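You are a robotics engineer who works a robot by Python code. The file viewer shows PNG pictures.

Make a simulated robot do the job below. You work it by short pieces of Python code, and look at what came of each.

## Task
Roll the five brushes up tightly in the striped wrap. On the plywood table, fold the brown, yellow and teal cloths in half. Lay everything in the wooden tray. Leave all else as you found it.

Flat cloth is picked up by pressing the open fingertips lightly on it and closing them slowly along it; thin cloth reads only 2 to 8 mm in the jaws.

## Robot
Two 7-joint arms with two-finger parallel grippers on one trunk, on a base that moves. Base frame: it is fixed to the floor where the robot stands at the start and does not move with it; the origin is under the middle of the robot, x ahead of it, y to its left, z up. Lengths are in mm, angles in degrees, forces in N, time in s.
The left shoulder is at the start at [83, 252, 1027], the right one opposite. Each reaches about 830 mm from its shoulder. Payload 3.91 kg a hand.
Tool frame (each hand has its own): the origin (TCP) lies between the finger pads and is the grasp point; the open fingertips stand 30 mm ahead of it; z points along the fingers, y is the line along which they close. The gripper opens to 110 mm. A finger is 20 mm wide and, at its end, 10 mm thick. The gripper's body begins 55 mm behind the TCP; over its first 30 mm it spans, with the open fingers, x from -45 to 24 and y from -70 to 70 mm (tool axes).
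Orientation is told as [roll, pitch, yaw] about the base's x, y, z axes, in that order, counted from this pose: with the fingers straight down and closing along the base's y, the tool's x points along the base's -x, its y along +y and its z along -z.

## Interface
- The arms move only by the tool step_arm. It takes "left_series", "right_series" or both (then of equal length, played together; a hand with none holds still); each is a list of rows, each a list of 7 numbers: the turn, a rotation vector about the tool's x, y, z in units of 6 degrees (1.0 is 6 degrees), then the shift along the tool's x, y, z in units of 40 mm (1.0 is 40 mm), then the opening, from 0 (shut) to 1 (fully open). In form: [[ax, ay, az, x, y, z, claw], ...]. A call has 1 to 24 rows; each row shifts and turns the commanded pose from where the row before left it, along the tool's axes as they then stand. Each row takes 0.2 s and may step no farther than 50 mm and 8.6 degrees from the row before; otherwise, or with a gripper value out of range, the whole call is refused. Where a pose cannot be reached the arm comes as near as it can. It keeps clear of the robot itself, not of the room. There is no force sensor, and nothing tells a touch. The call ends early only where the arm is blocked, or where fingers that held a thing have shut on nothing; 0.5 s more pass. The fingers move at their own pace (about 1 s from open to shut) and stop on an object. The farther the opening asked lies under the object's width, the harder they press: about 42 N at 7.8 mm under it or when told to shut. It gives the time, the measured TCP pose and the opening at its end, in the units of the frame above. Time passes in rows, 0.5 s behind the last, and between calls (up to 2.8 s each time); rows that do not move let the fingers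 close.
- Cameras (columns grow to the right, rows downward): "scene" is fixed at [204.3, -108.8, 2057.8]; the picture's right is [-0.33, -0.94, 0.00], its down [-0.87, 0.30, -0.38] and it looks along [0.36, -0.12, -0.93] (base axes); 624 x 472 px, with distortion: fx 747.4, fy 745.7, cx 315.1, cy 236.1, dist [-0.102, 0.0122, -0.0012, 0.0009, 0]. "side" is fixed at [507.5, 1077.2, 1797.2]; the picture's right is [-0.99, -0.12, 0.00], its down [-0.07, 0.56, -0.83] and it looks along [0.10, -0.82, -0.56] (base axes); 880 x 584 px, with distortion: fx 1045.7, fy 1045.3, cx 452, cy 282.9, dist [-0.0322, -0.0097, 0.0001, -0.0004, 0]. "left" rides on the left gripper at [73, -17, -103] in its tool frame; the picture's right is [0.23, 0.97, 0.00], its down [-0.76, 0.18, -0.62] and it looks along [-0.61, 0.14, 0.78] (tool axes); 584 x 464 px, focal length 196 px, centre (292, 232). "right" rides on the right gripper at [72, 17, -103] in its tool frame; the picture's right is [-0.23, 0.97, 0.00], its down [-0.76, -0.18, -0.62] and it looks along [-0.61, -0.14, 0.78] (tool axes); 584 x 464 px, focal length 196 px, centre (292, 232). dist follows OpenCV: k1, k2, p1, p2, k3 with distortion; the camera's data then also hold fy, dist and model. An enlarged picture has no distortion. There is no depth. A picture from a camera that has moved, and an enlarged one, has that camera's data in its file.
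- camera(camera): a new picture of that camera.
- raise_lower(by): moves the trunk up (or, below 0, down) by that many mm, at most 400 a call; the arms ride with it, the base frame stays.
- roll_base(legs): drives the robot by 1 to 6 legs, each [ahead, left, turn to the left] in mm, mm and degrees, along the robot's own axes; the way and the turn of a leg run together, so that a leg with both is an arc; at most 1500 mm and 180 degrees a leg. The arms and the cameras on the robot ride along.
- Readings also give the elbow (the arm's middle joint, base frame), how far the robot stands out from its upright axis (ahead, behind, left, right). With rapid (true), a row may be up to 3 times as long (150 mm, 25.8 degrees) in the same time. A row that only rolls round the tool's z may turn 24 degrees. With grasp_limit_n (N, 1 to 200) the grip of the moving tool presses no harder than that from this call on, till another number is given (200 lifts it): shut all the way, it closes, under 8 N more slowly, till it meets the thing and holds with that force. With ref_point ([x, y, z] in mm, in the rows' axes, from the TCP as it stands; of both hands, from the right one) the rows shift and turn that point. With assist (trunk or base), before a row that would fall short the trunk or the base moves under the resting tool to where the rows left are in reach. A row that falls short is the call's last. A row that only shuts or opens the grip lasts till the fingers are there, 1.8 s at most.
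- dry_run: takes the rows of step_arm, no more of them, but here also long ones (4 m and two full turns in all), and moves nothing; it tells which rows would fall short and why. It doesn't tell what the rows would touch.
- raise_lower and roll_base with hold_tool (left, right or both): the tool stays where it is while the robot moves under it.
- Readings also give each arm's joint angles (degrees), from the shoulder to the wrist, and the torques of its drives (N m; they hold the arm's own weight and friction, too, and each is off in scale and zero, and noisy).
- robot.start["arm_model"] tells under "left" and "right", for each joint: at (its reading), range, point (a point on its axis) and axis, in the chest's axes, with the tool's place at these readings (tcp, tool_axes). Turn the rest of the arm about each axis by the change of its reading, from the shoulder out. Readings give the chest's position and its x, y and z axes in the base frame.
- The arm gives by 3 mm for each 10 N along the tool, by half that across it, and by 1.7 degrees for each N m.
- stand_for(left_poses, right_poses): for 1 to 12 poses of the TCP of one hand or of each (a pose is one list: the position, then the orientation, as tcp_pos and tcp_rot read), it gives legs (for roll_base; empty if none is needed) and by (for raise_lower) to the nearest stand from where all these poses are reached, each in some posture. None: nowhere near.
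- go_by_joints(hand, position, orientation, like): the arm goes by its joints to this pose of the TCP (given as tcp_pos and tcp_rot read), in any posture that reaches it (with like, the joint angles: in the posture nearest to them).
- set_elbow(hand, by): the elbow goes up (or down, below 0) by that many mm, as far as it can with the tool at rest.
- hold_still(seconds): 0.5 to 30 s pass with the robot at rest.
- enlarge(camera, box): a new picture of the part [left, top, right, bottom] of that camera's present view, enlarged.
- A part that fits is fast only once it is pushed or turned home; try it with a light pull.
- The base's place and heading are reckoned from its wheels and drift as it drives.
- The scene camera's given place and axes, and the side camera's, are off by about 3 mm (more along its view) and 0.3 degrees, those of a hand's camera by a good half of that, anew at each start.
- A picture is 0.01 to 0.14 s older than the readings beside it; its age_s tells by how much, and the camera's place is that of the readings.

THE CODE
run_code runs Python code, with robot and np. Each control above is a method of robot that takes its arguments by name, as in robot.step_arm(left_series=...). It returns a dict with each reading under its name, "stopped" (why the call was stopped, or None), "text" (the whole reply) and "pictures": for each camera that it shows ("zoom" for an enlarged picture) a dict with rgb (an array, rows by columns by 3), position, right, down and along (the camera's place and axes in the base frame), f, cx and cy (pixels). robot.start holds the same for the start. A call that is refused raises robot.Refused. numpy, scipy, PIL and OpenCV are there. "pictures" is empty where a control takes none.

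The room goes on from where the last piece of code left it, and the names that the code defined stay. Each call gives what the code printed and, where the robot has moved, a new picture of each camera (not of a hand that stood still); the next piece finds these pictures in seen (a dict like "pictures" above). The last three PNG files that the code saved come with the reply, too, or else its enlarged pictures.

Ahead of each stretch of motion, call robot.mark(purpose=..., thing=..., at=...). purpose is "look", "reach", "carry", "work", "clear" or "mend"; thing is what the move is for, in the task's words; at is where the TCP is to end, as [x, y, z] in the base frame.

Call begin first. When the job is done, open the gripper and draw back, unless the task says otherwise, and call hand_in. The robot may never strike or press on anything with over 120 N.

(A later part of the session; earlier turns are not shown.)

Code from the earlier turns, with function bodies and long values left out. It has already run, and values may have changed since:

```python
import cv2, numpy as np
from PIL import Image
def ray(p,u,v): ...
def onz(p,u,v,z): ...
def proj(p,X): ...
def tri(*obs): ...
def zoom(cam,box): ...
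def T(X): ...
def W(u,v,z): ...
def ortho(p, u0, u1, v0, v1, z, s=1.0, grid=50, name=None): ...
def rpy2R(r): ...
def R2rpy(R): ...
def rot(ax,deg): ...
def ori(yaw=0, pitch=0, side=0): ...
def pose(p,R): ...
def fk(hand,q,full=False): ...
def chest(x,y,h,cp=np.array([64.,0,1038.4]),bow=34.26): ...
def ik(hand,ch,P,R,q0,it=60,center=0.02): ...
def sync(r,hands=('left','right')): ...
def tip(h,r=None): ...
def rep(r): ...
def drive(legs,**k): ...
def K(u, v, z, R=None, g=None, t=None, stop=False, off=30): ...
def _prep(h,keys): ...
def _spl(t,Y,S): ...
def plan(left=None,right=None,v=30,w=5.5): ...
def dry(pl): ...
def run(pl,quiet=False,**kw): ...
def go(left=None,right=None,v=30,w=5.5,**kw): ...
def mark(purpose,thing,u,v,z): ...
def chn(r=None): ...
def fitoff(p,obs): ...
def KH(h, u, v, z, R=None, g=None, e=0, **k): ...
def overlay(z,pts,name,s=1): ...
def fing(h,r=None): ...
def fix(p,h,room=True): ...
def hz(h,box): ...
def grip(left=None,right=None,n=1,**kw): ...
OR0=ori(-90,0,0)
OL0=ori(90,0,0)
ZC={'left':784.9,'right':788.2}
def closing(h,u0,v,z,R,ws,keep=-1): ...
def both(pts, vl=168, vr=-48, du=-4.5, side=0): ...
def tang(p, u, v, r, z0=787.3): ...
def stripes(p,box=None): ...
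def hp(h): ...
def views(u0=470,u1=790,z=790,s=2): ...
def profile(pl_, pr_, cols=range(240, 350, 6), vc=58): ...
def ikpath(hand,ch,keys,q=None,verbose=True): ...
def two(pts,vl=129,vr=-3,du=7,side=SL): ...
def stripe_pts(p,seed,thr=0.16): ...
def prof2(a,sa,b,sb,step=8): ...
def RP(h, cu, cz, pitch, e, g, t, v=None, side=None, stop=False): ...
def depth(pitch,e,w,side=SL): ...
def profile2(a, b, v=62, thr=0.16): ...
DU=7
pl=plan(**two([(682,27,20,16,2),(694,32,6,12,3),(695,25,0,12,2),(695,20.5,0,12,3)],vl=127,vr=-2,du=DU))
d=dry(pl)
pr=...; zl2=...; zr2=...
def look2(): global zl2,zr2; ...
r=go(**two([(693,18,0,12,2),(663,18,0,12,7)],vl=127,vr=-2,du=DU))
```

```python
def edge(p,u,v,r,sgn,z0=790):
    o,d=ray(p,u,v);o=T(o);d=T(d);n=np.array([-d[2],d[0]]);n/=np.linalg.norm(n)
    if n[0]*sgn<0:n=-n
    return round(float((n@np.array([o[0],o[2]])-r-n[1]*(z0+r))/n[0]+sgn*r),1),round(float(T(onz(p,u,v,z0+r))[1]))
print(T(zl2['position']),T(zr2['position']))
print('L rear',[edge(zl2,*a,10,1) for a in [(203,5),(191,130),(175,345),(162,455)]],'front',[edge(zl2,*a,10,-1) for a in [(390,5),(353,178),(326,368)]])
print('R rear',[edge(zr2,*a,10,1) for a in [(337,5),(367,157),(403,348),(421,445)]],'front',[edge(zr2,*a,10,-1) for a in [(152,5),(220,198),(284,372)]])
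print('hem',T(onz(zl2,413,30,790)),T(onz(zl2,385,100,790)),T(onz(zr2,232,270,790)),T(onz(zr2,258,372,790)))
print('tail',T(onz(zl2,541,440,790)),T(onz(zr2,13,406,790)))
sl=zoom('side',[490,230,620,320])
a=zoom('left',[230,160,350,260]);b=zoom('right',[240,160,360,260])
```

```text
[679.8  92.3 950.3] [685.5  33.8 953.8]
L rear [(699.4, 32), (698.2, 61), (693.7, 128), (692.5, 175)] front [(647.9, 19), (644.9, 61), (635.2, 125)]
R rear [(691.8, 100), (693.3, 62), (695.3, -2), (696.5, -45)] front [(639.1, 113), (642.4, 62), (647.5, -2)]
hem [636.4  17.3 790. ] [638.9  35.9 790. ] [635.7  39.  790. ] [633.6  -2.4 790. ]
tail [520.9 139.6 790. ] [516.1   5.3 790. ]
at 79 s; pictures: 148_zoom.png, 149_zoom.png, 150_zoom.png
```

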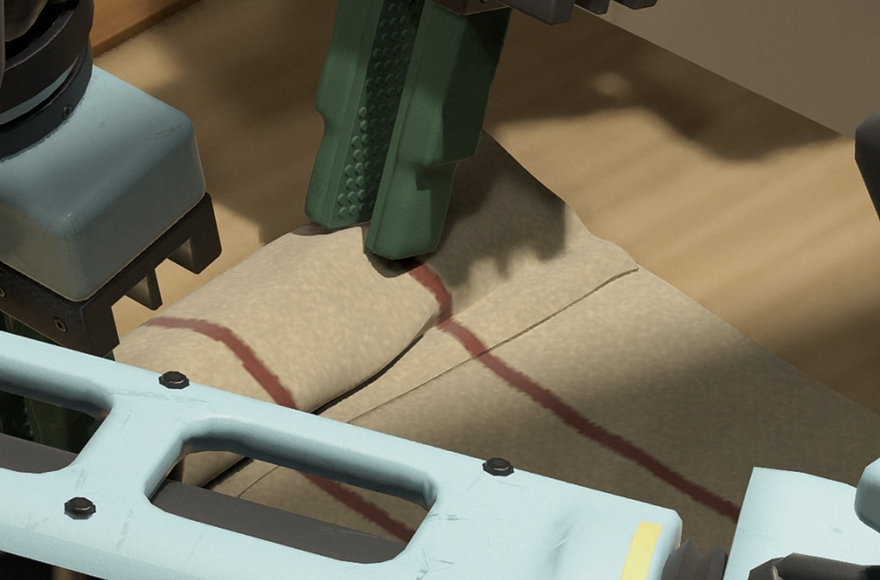

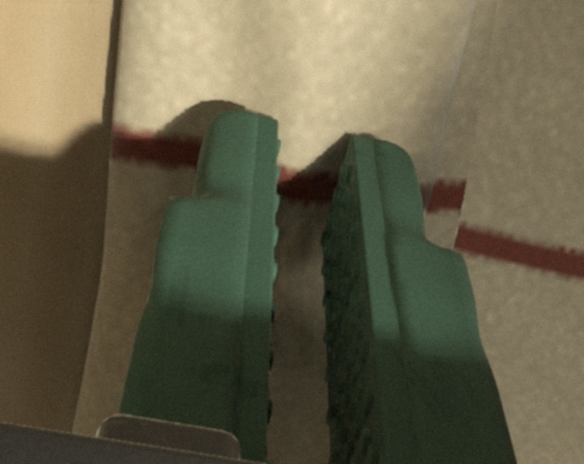

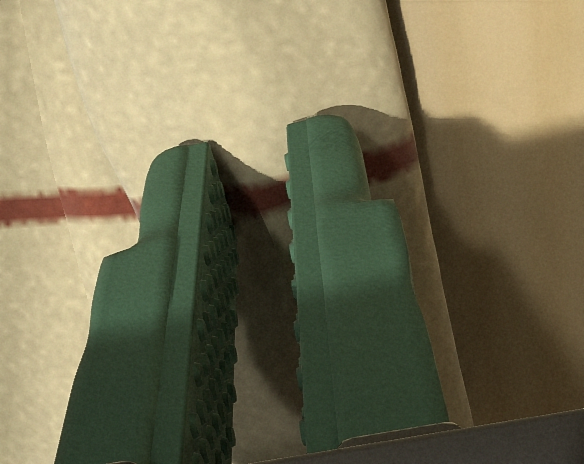

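```python
pl=plan(**two([(663,29,0,30,2),(664,30,0,66,3),(664,16,0,66,2),(664,6,0,66,3)],vl=127,vr=-2,du=3))
d=dry(pl)
if 'every row' in d['text']:
    mark('mend','bundle in the striped wrap',688,140,813);run(pl)
    ws=[66,60,54,48,43,38,33,28,24]
    go(**two([(664+(66-max(w,28))/2,6,0,w,1) for w in ws[1:]],vl=127,vr=-2,du=3),grasp_limit_n=10)
    look2()
```

```text
dry 10 rows: every row is in reach
left tip [669.2 133.  784.6] w 65.8 err [-0.1  0.3  0.1] [ 0.   0.2 -0.1] elb [ 518.  457. 1035.] q [127, 31, -98, 97, -82, 69, -26]
right tip [679.8  -3.5 790.1] w 66.5 err [-0.1  0.3  0.7] [0.1 0.  0.2] elb [ 519. -322.  963.] q [111, 27, -76, 94, -95, 85, -26]
t 81.0 chest [ 201.3   58.5 1037.9]
left tip [688.5 132.6 785.8] w 29.9 err [-0.1 -0.   1.3] [-0.1 -0.3  0.1] elb [ 522.  448. 1033.] q [126, 30, -98, 93, -82, 70, -29]
right tip [699.   -3.8 789.9] w 32.2 err [0.2 0.  0.5] [ 0.   0.1 -0.3] elb [ 524. -312.  964.] q [112, 26, -76, 88, -94, 85, -29]
t 84.1 chest [ 201.2   58.6 1037.9]
[[702.1 699.4 696.6 693.9 691.5 688.9 686.2 683.6 680.3 677.3 674.4 670.7 654.2 650.7 644.1 640.7 636.9 632.4 628.7 624.5]
 [807.5 811.6 811.2 812.8 816.6 817.4 817.7 817.9 816.1 815.6 816.  813.9 794.4 794.7 788.7 790.  790.4 789.1 790.1 789.8]]
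at 85 s; pictures: scene, right, left, side, 154_zoom.png, 155_zoom.png
```

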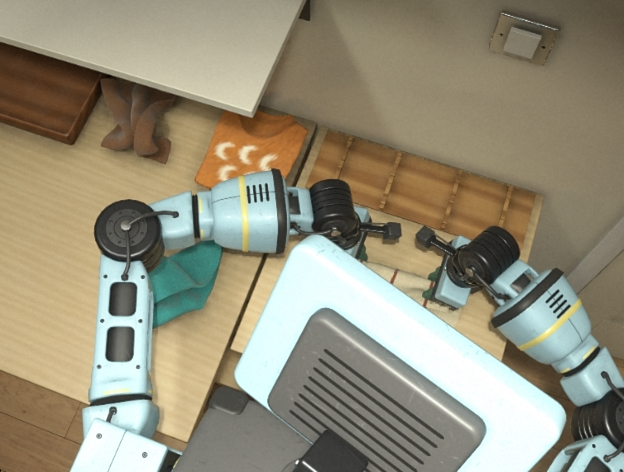

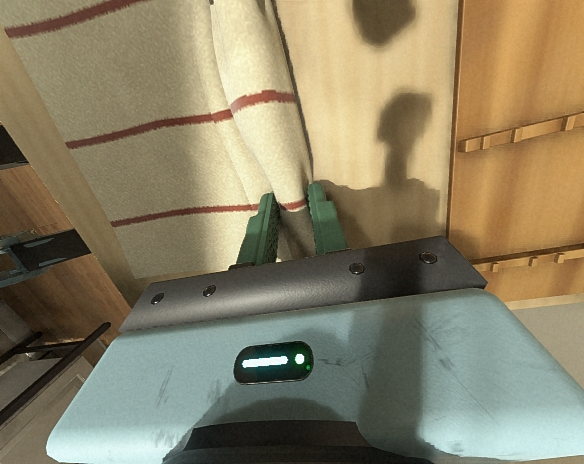

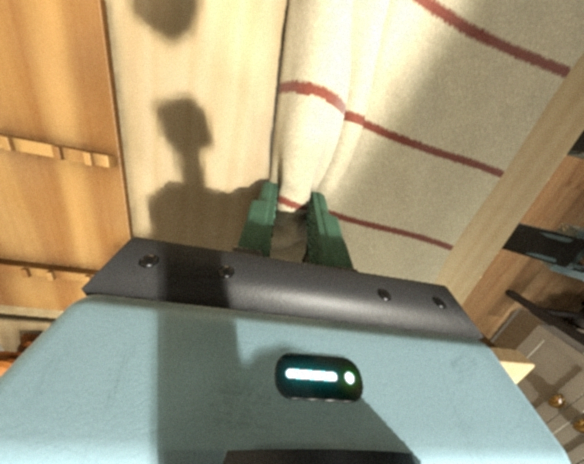

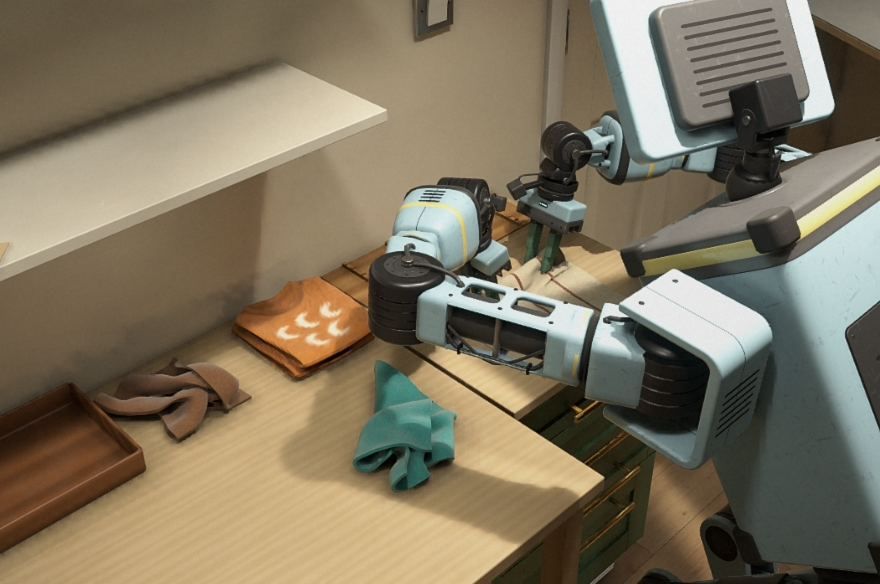

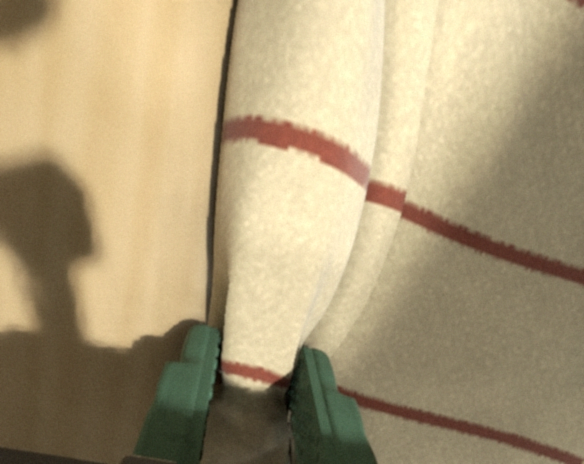

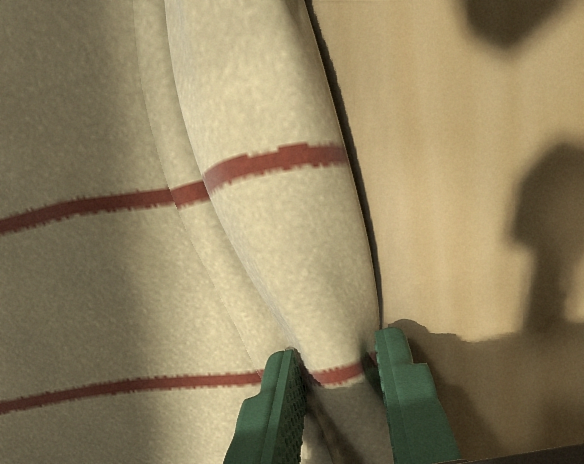

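```python
pl_,pr_=fix(seen['left'],'left'),fix(seen['right'],'right')
el=[T(onz(pl_,*a,787)) for a in [(452,246),(502,174),(568,73)]];er=[T(onz(pr_,*a,788)) for a in [(113,224),(68,146),(6,34),(134,277)]]
print(el,er)
ul=el[0][0]+15;ur=er[0][0]+12
pl=plan(left=[KH('left',683,127,ZC['left']+6,None,42,t=2,stop=True),KH('left',682,130,ZC['left']+36,t=3),KH('left',620,160,ZC['left']+50,ori(90,0,6),36,t=4),KH('left',ul,180,ZC['left']+22,OL0,33,t=5)],
        right=[KH('right',686,-2,ZC['right']+6,None,44,t=2,stop=True),KH('right',685,-4,ZC['right']+36,t=3),KH('right',620,-25,ZC['right']+50,ori(-90,0,-6),36,t=4),KH('right',ur,-32,ZC['right']+22,OR0,33,t=5)])
d=dry(pl)
if 'every row' in d['text']:
    mark('reach','tail edge of the striped wrap',ul+5,186,830);run(pl)
    pl_,pr_=views()
```

```text
[array([524.7, 141.4, 787. ]), array([519.9,  73.1, 787. ]), array([518. ,   4.6, 787. ])] [array([518.9,   7.5, 788. ]), array([521.6,  73.8, 788. ]), array([526.2, 141.1, 788. ]), array([506.1, -49.9, 788. ])]
dry 14 rows: every row is in reach
left tip [544.3 185.8 800.2] w 32.7 err [-0.7  0.2 -0.3] [-0.3  0.2  0.1] elb [ 498.  487. 1076.] q [136, 37, -104, 125, -86, 79, -3]
right tip [544.3 -33.8 805.5] w 34.5 err [ 0.4 -0.1  0.1] [ 0.1 -0.2 -0. ] elb [ 516. -339.  984.] q [116, 31, -81, 122, -94, 98, 0]
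t 91.9 chest [ 201.7   58.4 1035.1]
at 92 s; pictures: scene, right, left, side, a.png
```

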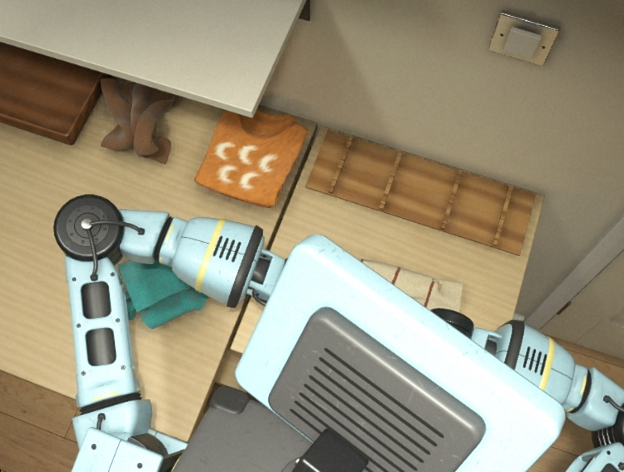

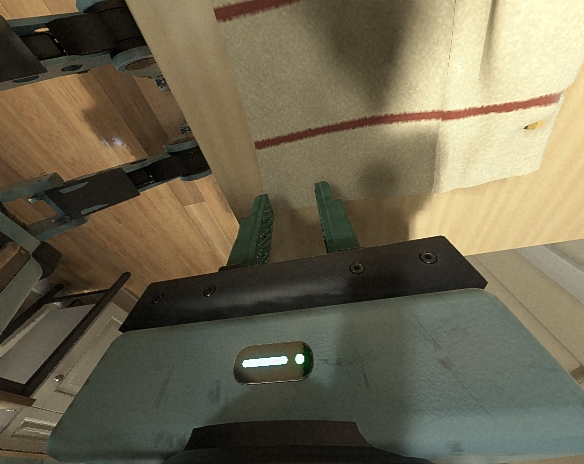

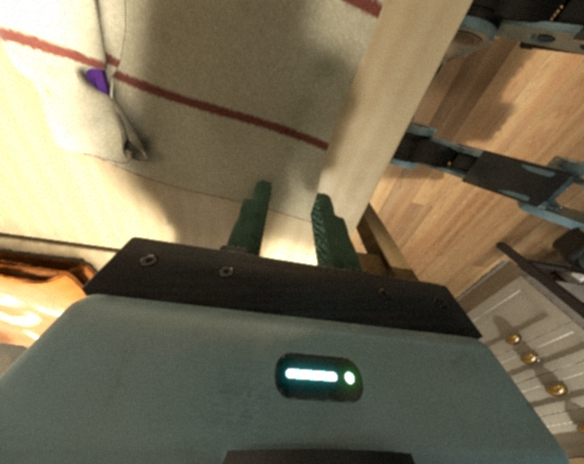

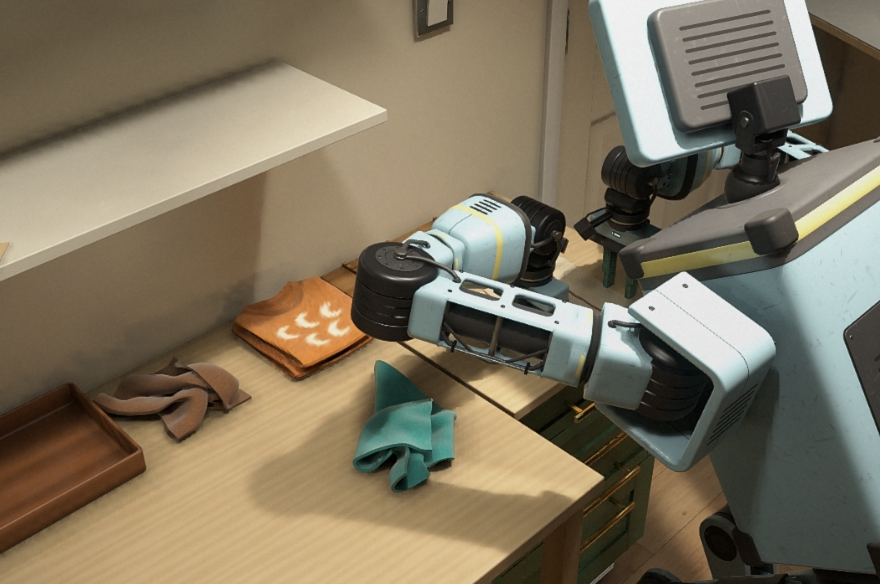

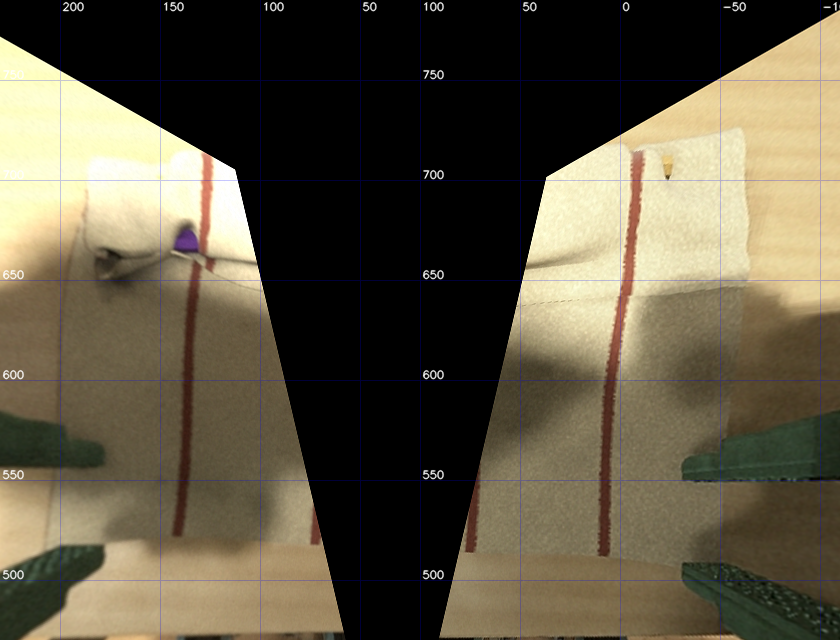

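```python
a=hz('left',[30,10,190,180]);b=hz('right',[420,20,584,210]);c=zoom('scene',[345,245,475,325])
```

```text
at 92 s; pictures: 162_zoom.png, 163_zoom.png, 164_zoom.png
```

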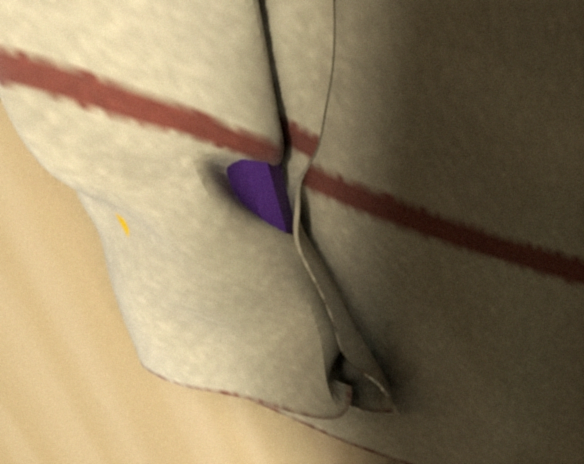

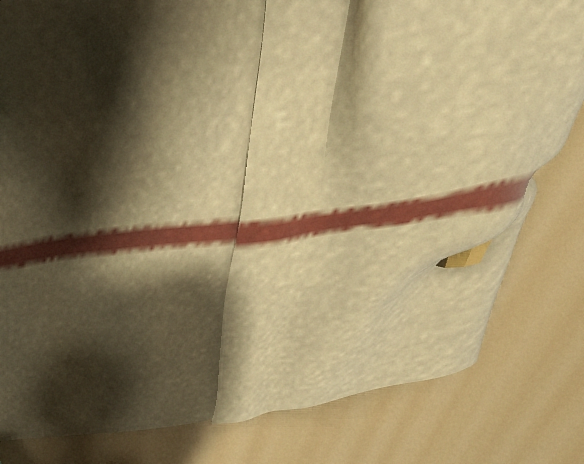

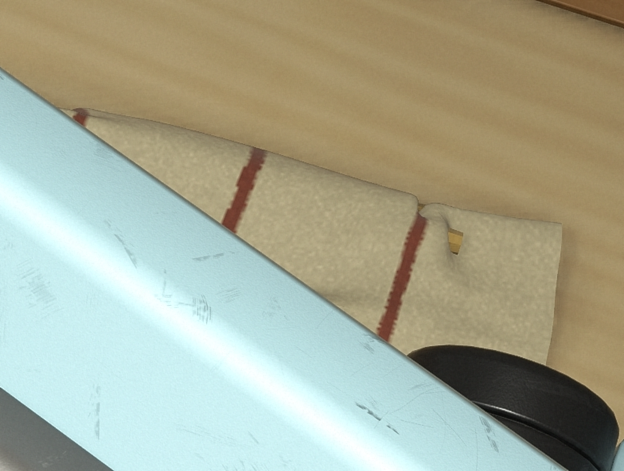

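```python
a=hz('left',[230,100,400,250]);b=hz('right',[200,100,370,250])
mark('reach','tail edge of the striped wrap',558,186,809)
r=go(left=[KH('left',537.5,180,ZC['left']+6,OL0,33,t=3),KH('left',537.5,180,ZC['left']-2,t=3)],right=[KH('right',524,-29,ZC['right']+6,OR0,33,t=3),KH('right',524,-29,ZC['right']-2,t=3)])
a=hz('left',[220,120,370,240]);b=hz('right',[215,120,365,240])
Image.fromarray(np.hstack([a['rgb'],b['rgb']])).save('a.png')
```

```text
left tip [542.6 185.9 778.8] w 32.7 err [-0.4  0.2  2.3] [-0.  -0.2 -0. ] elb [ 501.  484. 1066.] q [134, 36, -106, 125, -90, 77, -2]
right tip [536.6 -30.4 782. ] w 32.7 err [-0.5  0.3  0.6] [ 0.1 -0.3 -0. ] elb [ 514. -338.  974.] q [114, 30, -84, 123, -98, 96, 2]
t 93.6 chest [ 200.6   58.3 1038. ]
at 94 s; pictures: scene, right, left, side, a.png
```

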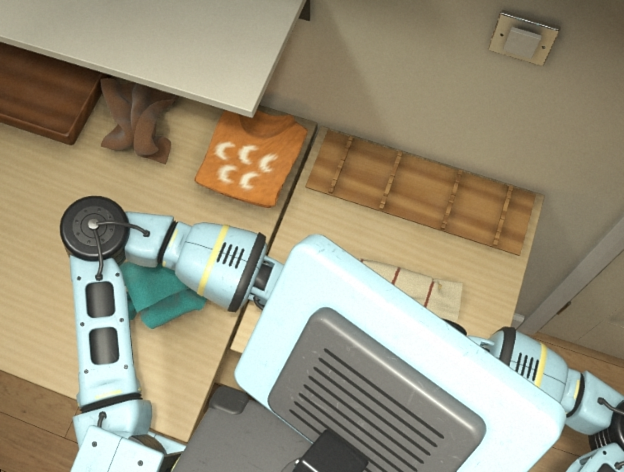

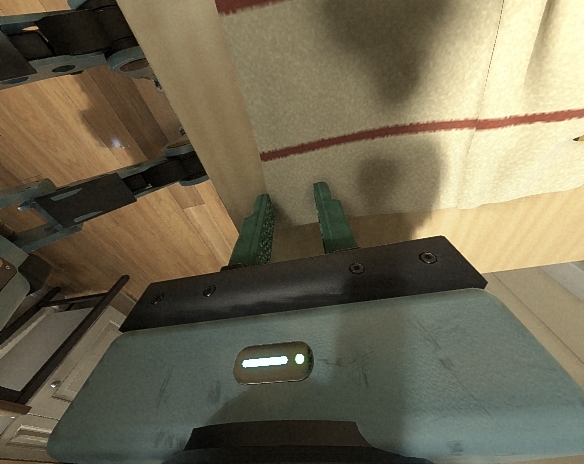

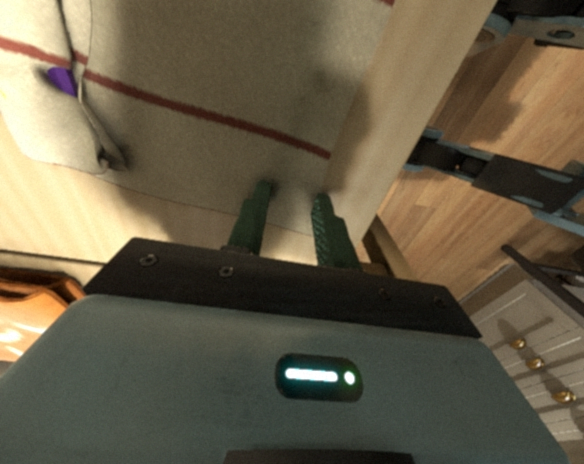

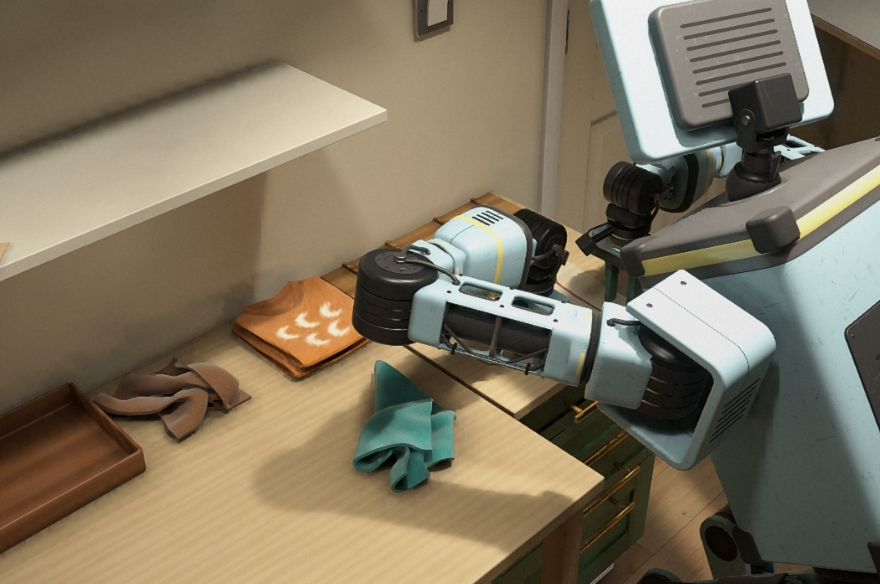

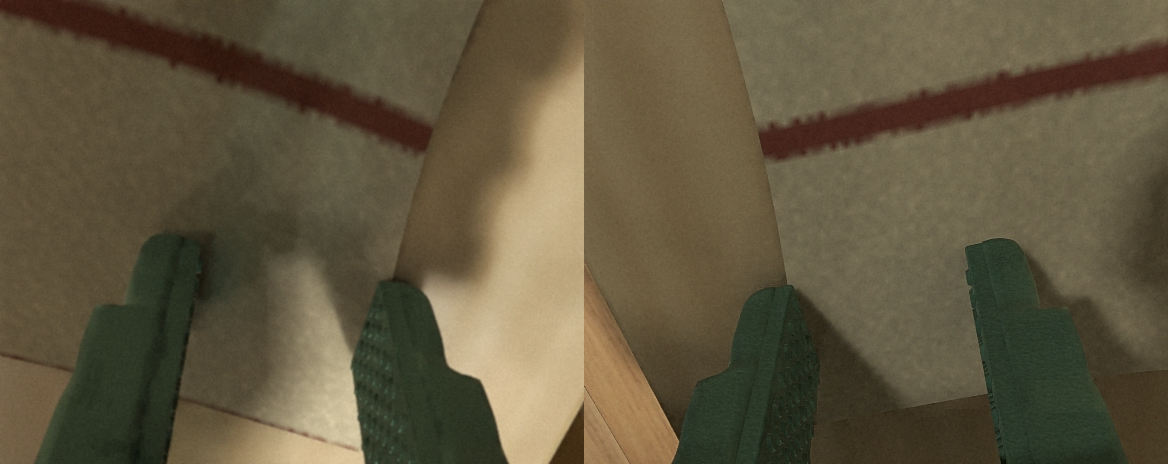

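```python
ws=[33,29,25,21,17,13,0]
mark('work','striped wrap',558,186,809)
r=go(left=closing('left',537.5,180,ZC['left']-2,OL0,ws,1)+[KH('left',552.5,180,ZC['left']-1.5,t=2)],right=closing('right',524,-29,ZC['right']-3.3,OR0,ws,1)+[KH('right',539,-29,ZC['right']-2.8,t=2)],grasp_limit_n=25)
if min(r['left_grip_width'],r['right_grip_width'])>1.0:
    L=[KH('left',u,v,ZC['left']+z,OL0,0,t=t) for u,v,z,t in [(558,180,16,2),(578,179,50,2),(622,177,88,3),(675,175,100,3),(722,173,76,3)]]
    Rr=[KH('right',u,v,ZC['right']+z,OR0,0,t=t) for u,v,z,t in [(545,-29,17,2),(568,-30,56,2),(619,-32,100,3),(680,-34,114,3),(734,-36,86,3)]]
    pl=plan(left=L,right=Rr);d=dry(pl)
    if 'every row' in d['text']:
        mark('work','striped wrap',727,179,884);run(pl);pl_,pr_=views(520,840,800)
```

```text
left tip [557.4 185.  778.8] w 1.8 err [-0.7 -0.7  1.8] [ 0.  -0.3  0.1] elb [ 503.  482. 1064.] q [133, 36, -105, 122, -89, 78, -4]
right tip [551.4 -30.5 781.9] w 1.8 err [-0.5  0.2  1.3] [ 0.2 -0.  -0.1] elb [ 514. -336.  975.] q [114, 30, -83, 120, -97, 96, -1]
t 96.4 chest [ 200.4   58.4 1038. ]
dry 13 rows: every row is in reach
left tip [726.7 178.9 854.6] w 1.6 err [-0.9  0.2  0.1] [ 0.1 -0.3  0.1] elb [ 530.  416. 1086.] q [136, 24, -100, 81, -79, 87, -34]
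right tip [746.6 -38.2 869.5] w 1.8 err [-0.3 -0.4  0.1] [ 0.  -0.1  0.2] elb [ 543. -265. 1043.] q [126, 17, -82, 71, -91, 99, -36]
t 99.4 chest [ 201.    58.7 1039.2]
at 100 s; pictures: scene, right, left, side, a.png
```

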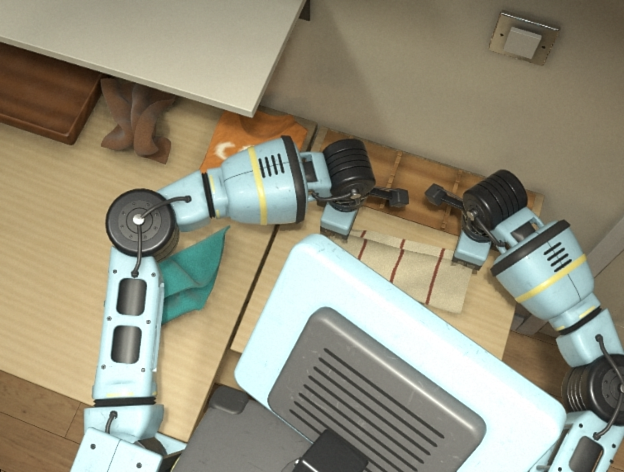

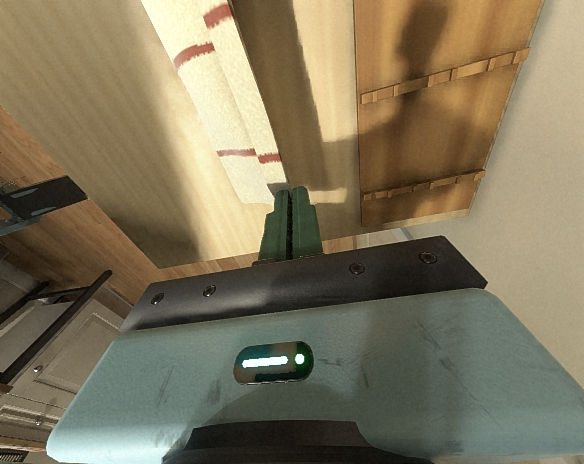

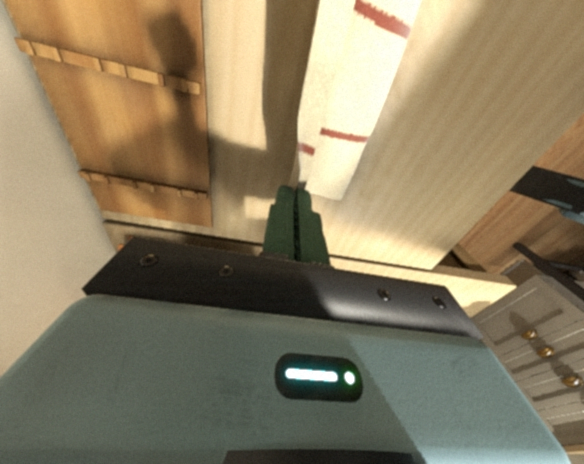

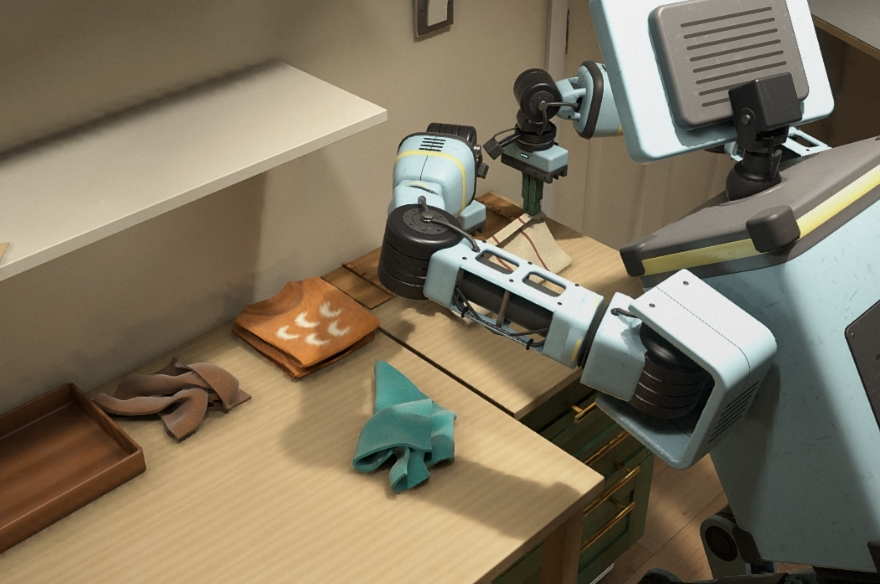

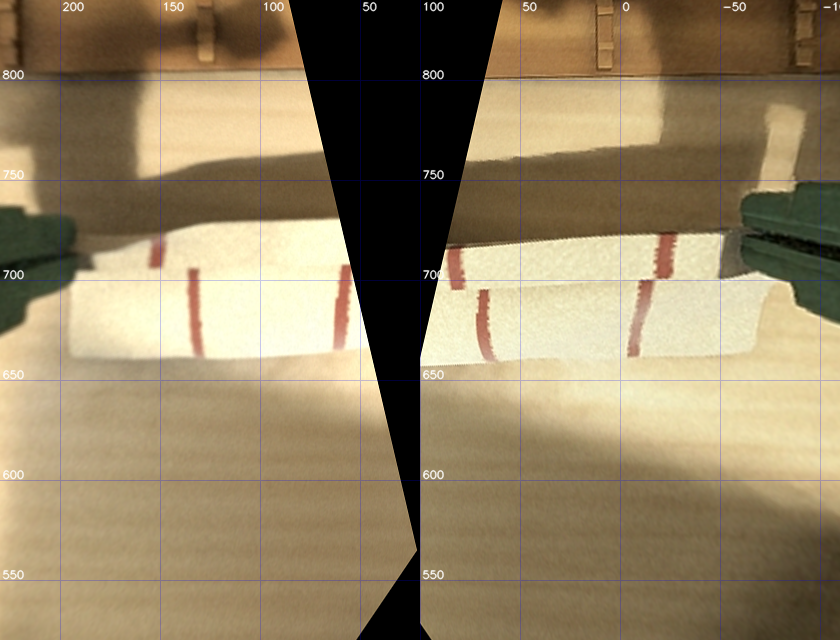

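```python
L=[KH('left',u,v,ZC['left']+z,OL0,0,t=t) for u,v,z,t in [(746,172,44,3),(756,172,8,4)]]
Rr=[KH('right',u,v,ZC['right']+z,OR0,0,t=t) for u,v,z,t in [(758,-37,50,3),(769,-37,8,4)]]
pl=plan(left=L,right=Rr);d=dry(pl)
if 'every row' in d['text']:
    mark('work','striped wrap',761,178,816);run(pl);pl_,pr_=views(520,840,800);c=zoom('scene',[330,215,490,330])
```

```text
dry 7 rows: every row is in reach
left tip [761.2 177.6 786.7] w 1.6 err [-0.3 -0.2  0.2] [ 0.2 -0.3 -0. ] elb [ 542.  391. 1046.] q [129, 19, -102, 70, -83, 82, -40]
right tip [781.7 -38.8 791.8] w 1.8 err [-0.2  0.1  0.4] [-0.1 -0.1  0.3] elb [ 548. -240. 1006.] q [120, 13, -85, 60, -96, 92, -44]
t 101.5 chest [ 201.    58.7 1039.2]
at 102 s; pictures: scene, right, left, side, a.png
```

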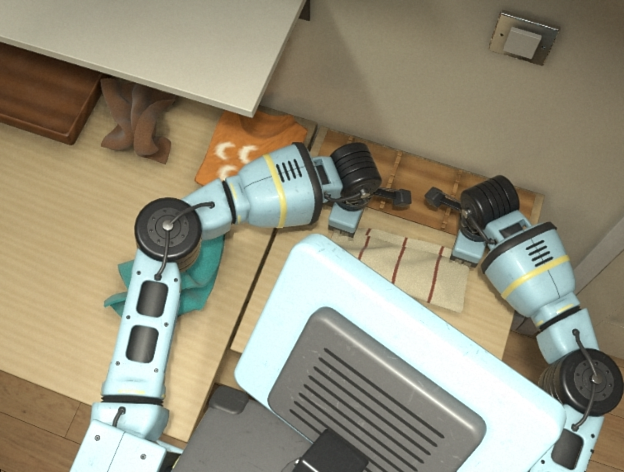

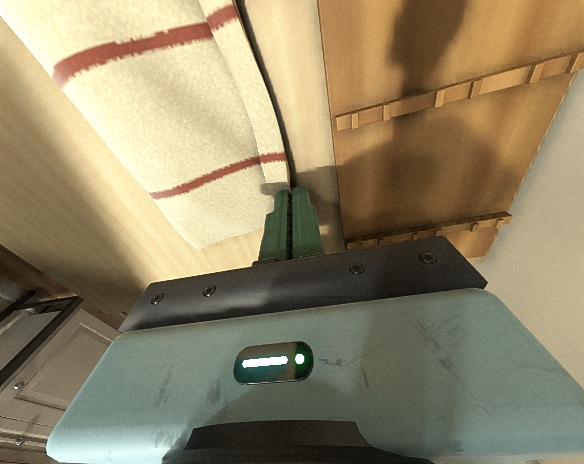

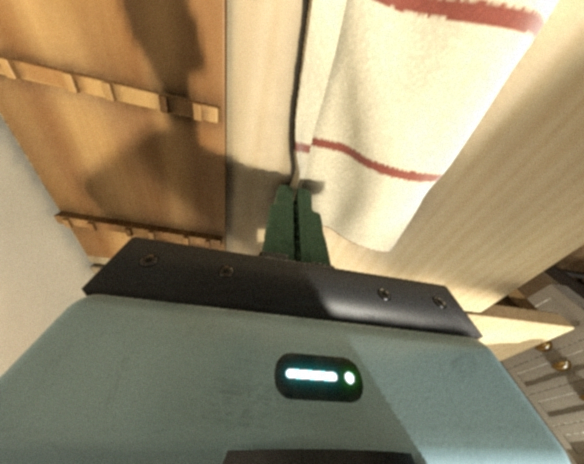

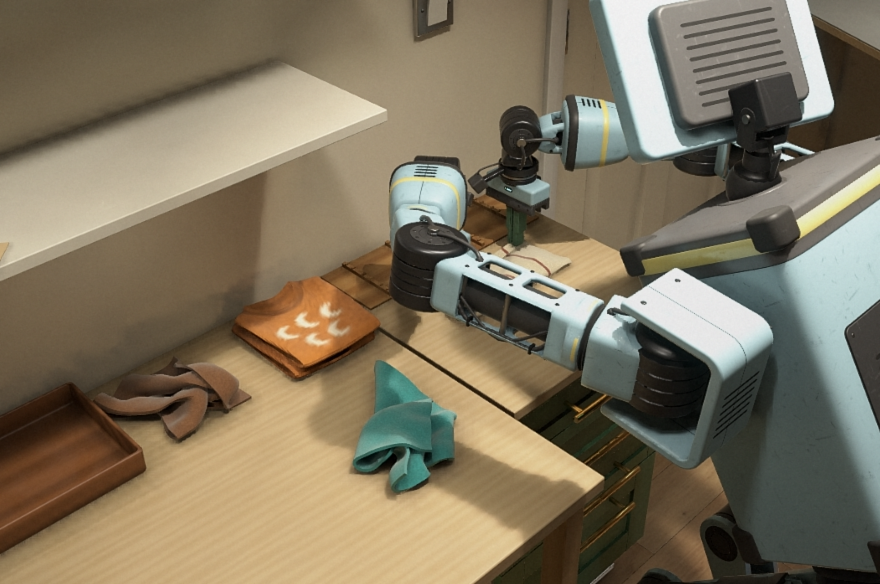

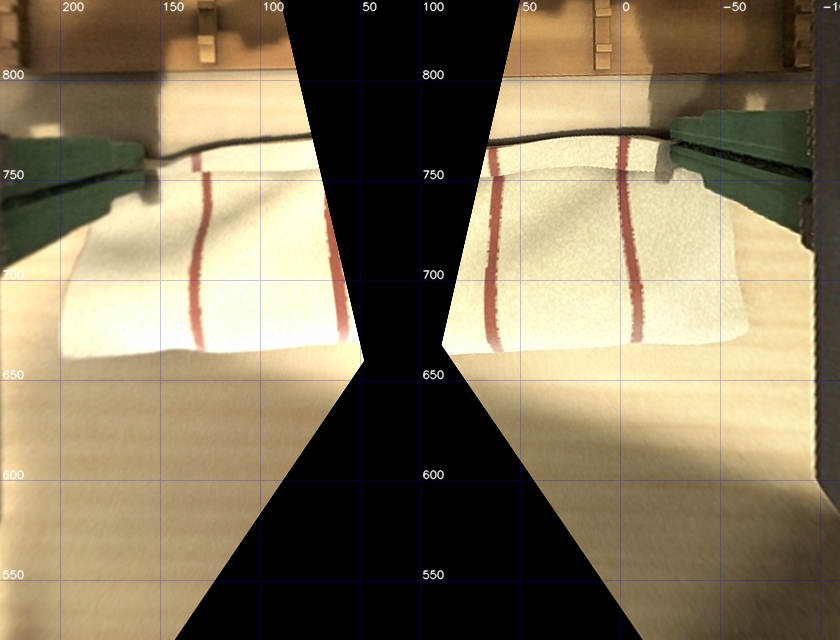

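```python
L=[KH('left',756,172,ZC['left']+8,OL0,16,t=1),KH('left',758,172,ZC['left']+8,OL0,20,t=2),KH('left',766,173,ZC['left']+12,OL0,22,t=2),KH('left',762,190,ZC['left']+50,OL0,30,t=3),KH('left',715,275,ZC['left']+70,ori(90,0,20),40,t=5),KH('left',695,290,ZC['left']+70,ori(90,0,30),40,t=3)]
Rr=[KH('right',769,-37,ZC['right']+8,OR0,16,t=1),KH('right',771,-37,ZC['right']+8,OR0,20,t=2),KH('right',778,-37,ZC['right']+13,OR0,22,t=2),KH('right',772,-33,ZC['right']+50,OR0,34,t=3),KH('right',710,40,ZC['right']+56,OR0,62,t=5),KH('right',692,55,ZC['right']+42,OR0,66,t=3)]
pl=plan(left=L,right=Rr);d=dry(pl)
if 'every row' in d['text']:
    mark('reach','rolled bundle in the striped wrap',705,53,856);run(pl);a=hz('right',[140,0,440,260]);b=hz('left',[170,0,450,260]);c=zoom('scene',[330,205,490,330])
```

```text
dry 16 rows: every row is in reach
left tip [700.5 295.1 848.1] w 40.7 err [-0.  -0.7 -0.4] [ 0.1 -0.3 -0.1] elb [ 436.  565. 1031.] q [126, 55, -90, 91, -65, 74, -57]
right tip [705.1  53.5 825.5] w 64.9 err [0.1 0.4 0.1] [-0.1 -0.2  0.1] elb [ 551. -213. 1018.] q [122, 8, -84, 74, -94, 96, -24]
t 106.0 chest [ 201.6   58.5 1036.7]
at 106 s; pictures: scene, right, left, side, 185_zoom.png, 186_zoom.png, 187_zoom.png
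```

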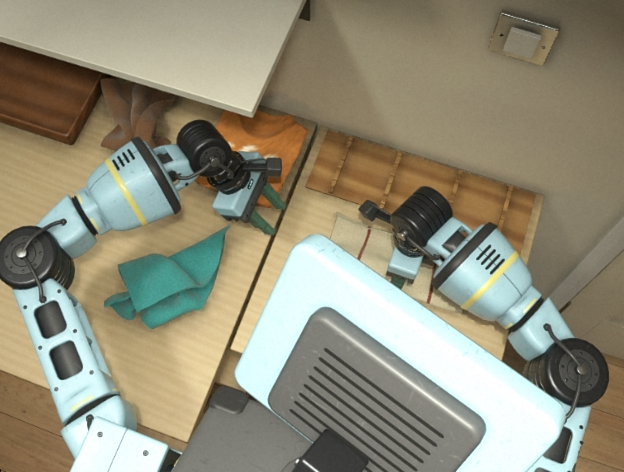

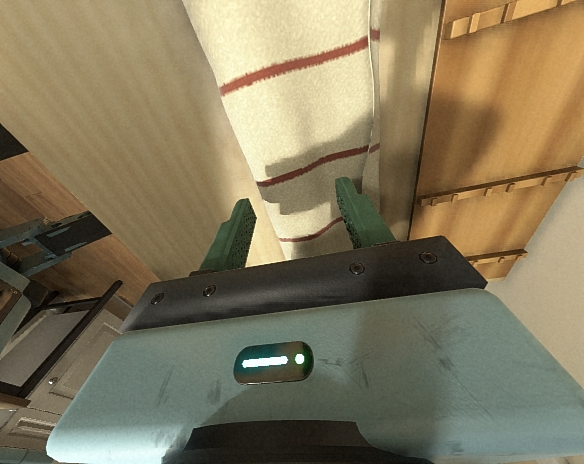

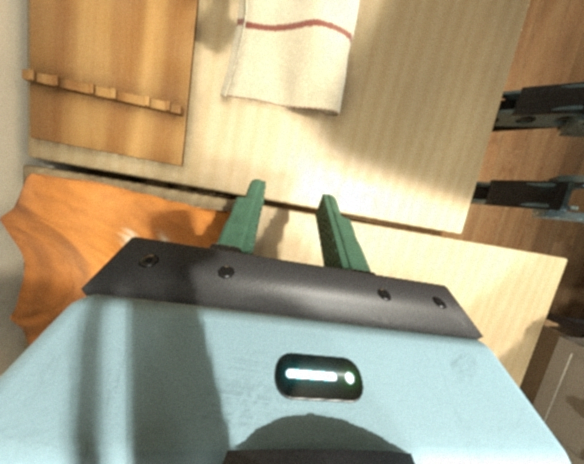

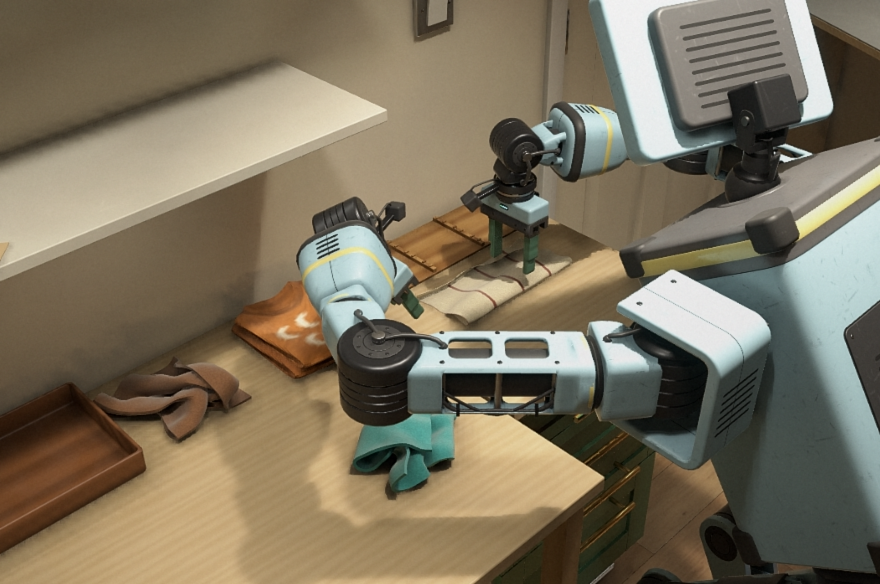

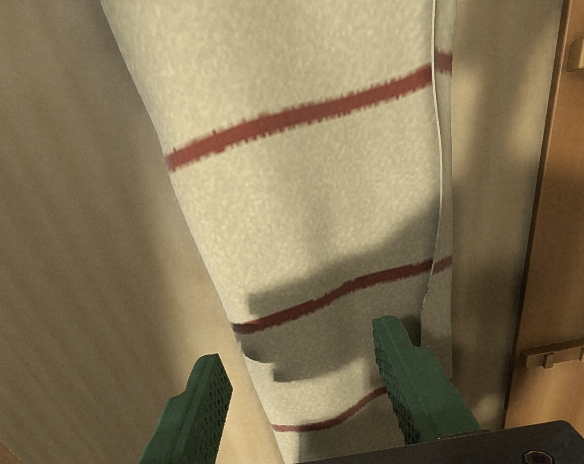

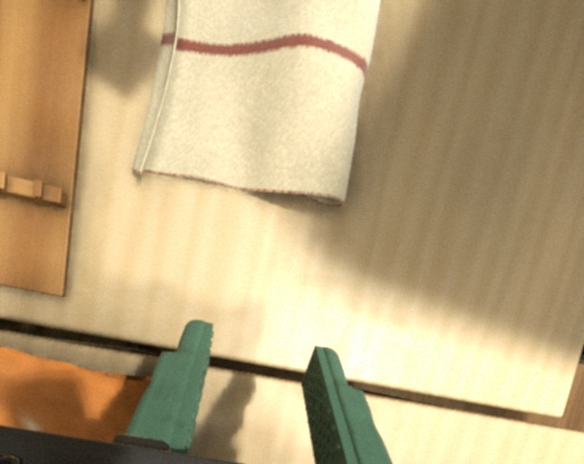

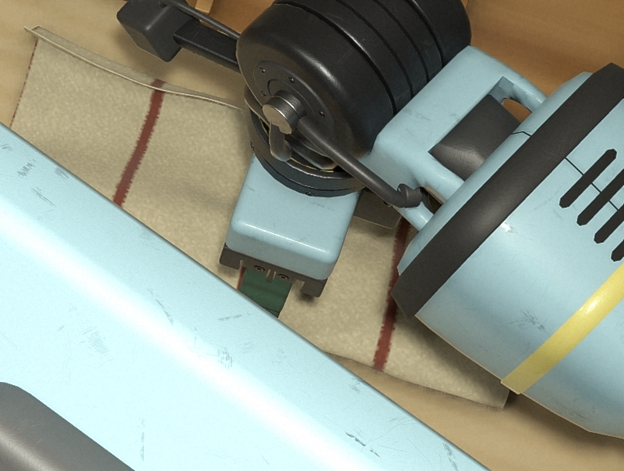

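```python
s_=zoom('side',[410,235,590,335])
print('front',[edge(a,*q,12,-1,788) for q in [(102,5),(167,165),(232,330),(272,428)]],[edge(b,*q,12,-1,786) for q in [(380,5),(366,68),(346,200)]])
A=stripe_pts(b,(240,49));Bq=stripe_pts(a,(300,119))
ra=np.array([ray(b,*q)[1] for q in A]);rb=np.array([ray(a,*q)[1] for q in Bq]);oa=np.array(b['position']);ob=np.array(a['position']);res=[]
for d in ra[::8]:
    n=np.cross(d,ob-oa);n/=np.linalg.norm(n);e=abs(rb@n);j=e.argmin()
    t=np.linalg.lstsq(np.array([d,-rb[j]]).T,ob-oa,rcond=None)[0];res.append(T(oa+d*t[0]))
print(np.array(res).T)
```

```text
front [(657.9, 172), (659.4, 131), (660.8, 61), (663.0, -6)] [(662.9, 98), (663.2, 128), (658.5, 194)]
[[764.9 759.9 755.6 751.4 747.  742.7 738.3 734.1 729.8 725.7 721.5 717.5 713.6 709.8 706.  702.3 698.4 694.5 690.5 686.3 681.9 677.5 672.7 667.5]
 [133.  134.4 134.  133.2 133.4 133.1 133.1 132.9 132.9 132.5 132.9 133.  133.1 133.3 133.5 133.2 133.2 133.2 133.3 133.1 132.3 132.5 132.3 131.8]
 [780.2 784.5 785.2 784.5 785.5 786.7 788.  789.4 791.5 792.9 795.5 797.7 800.2 803.  805.5 807.1 808.4 809.2 809.8 809.7 808.6 808.1 806.9 804.5]]
at 106 s; pictures: 189_zoom.png
```

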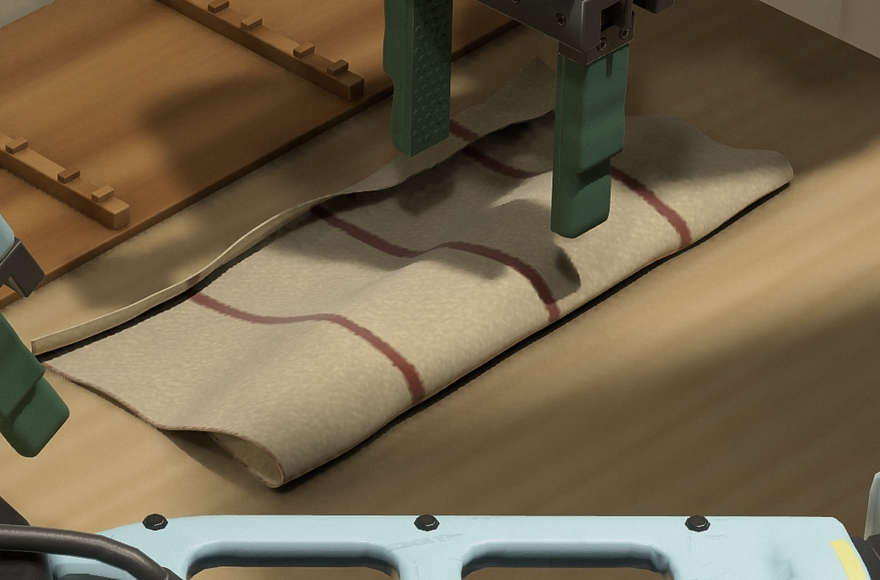

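```python
mark('reach','rolled bundle in the striped wrap',702,53,815)
go(right=[KH('right',689,55,ZC['right']+14,OR0,66,t=3),KH('right',689,55,ZC['right']+1.5,OR0,66,t=3)])
mark('work','rolled bundle in the striped wrap',697,53,815)
go(right=[KH('right',689-(66-max(w,30))*0.15,55,ZC['right']+1.2,OR0,w,t=1) for w in [60,54,48,43,38,33,28,0]],grasp_limit_n=9)
s_=zoom('side',[410,235,590,335]);a=hz('right',[170,20,410,260])
```

```text
left tip [700.6 295.  848.3] w 40.7 err [ 0.2 -0.7 -0.2] [ 0.2 -0.2 -0. ] elb [ 436.  564. 1031.] q [126, 55, -90, 91, -65, 74, -57]
right tip [701.8  53.2 785.4] w 64.9 err [-0.2  0.1  0.5] [-0.2 -0.2  0.2] elb [ 550. -215. 1001.] q [120, 9, -87, 75, -95, 91, -24]
t 107.5 chest [ 201.5   58.5 1037.1]
left tip [700.5 295.1 848.3] w 40.7 err [ 0.  -0.7 -0.2] [ 0.2 -0.2 -0. ] elb [ 436.  564. 1031.] q [126, 55, -90, 91, -65, 74, -57]
right tip [696.6  53.3 786.1] w 24.4 err [-0.1  0.   1.5] [ 0.1 -0.3  0.2] elb [ 549. -219. 1000.] q [120, 9, -86, 77, -95, 91, -23]
t 111.3 chest [ 201.3   58.4 1037.2]
at 112 s; pictures: scene, right, side, 192_zoom.png, 193_zoom.png
```

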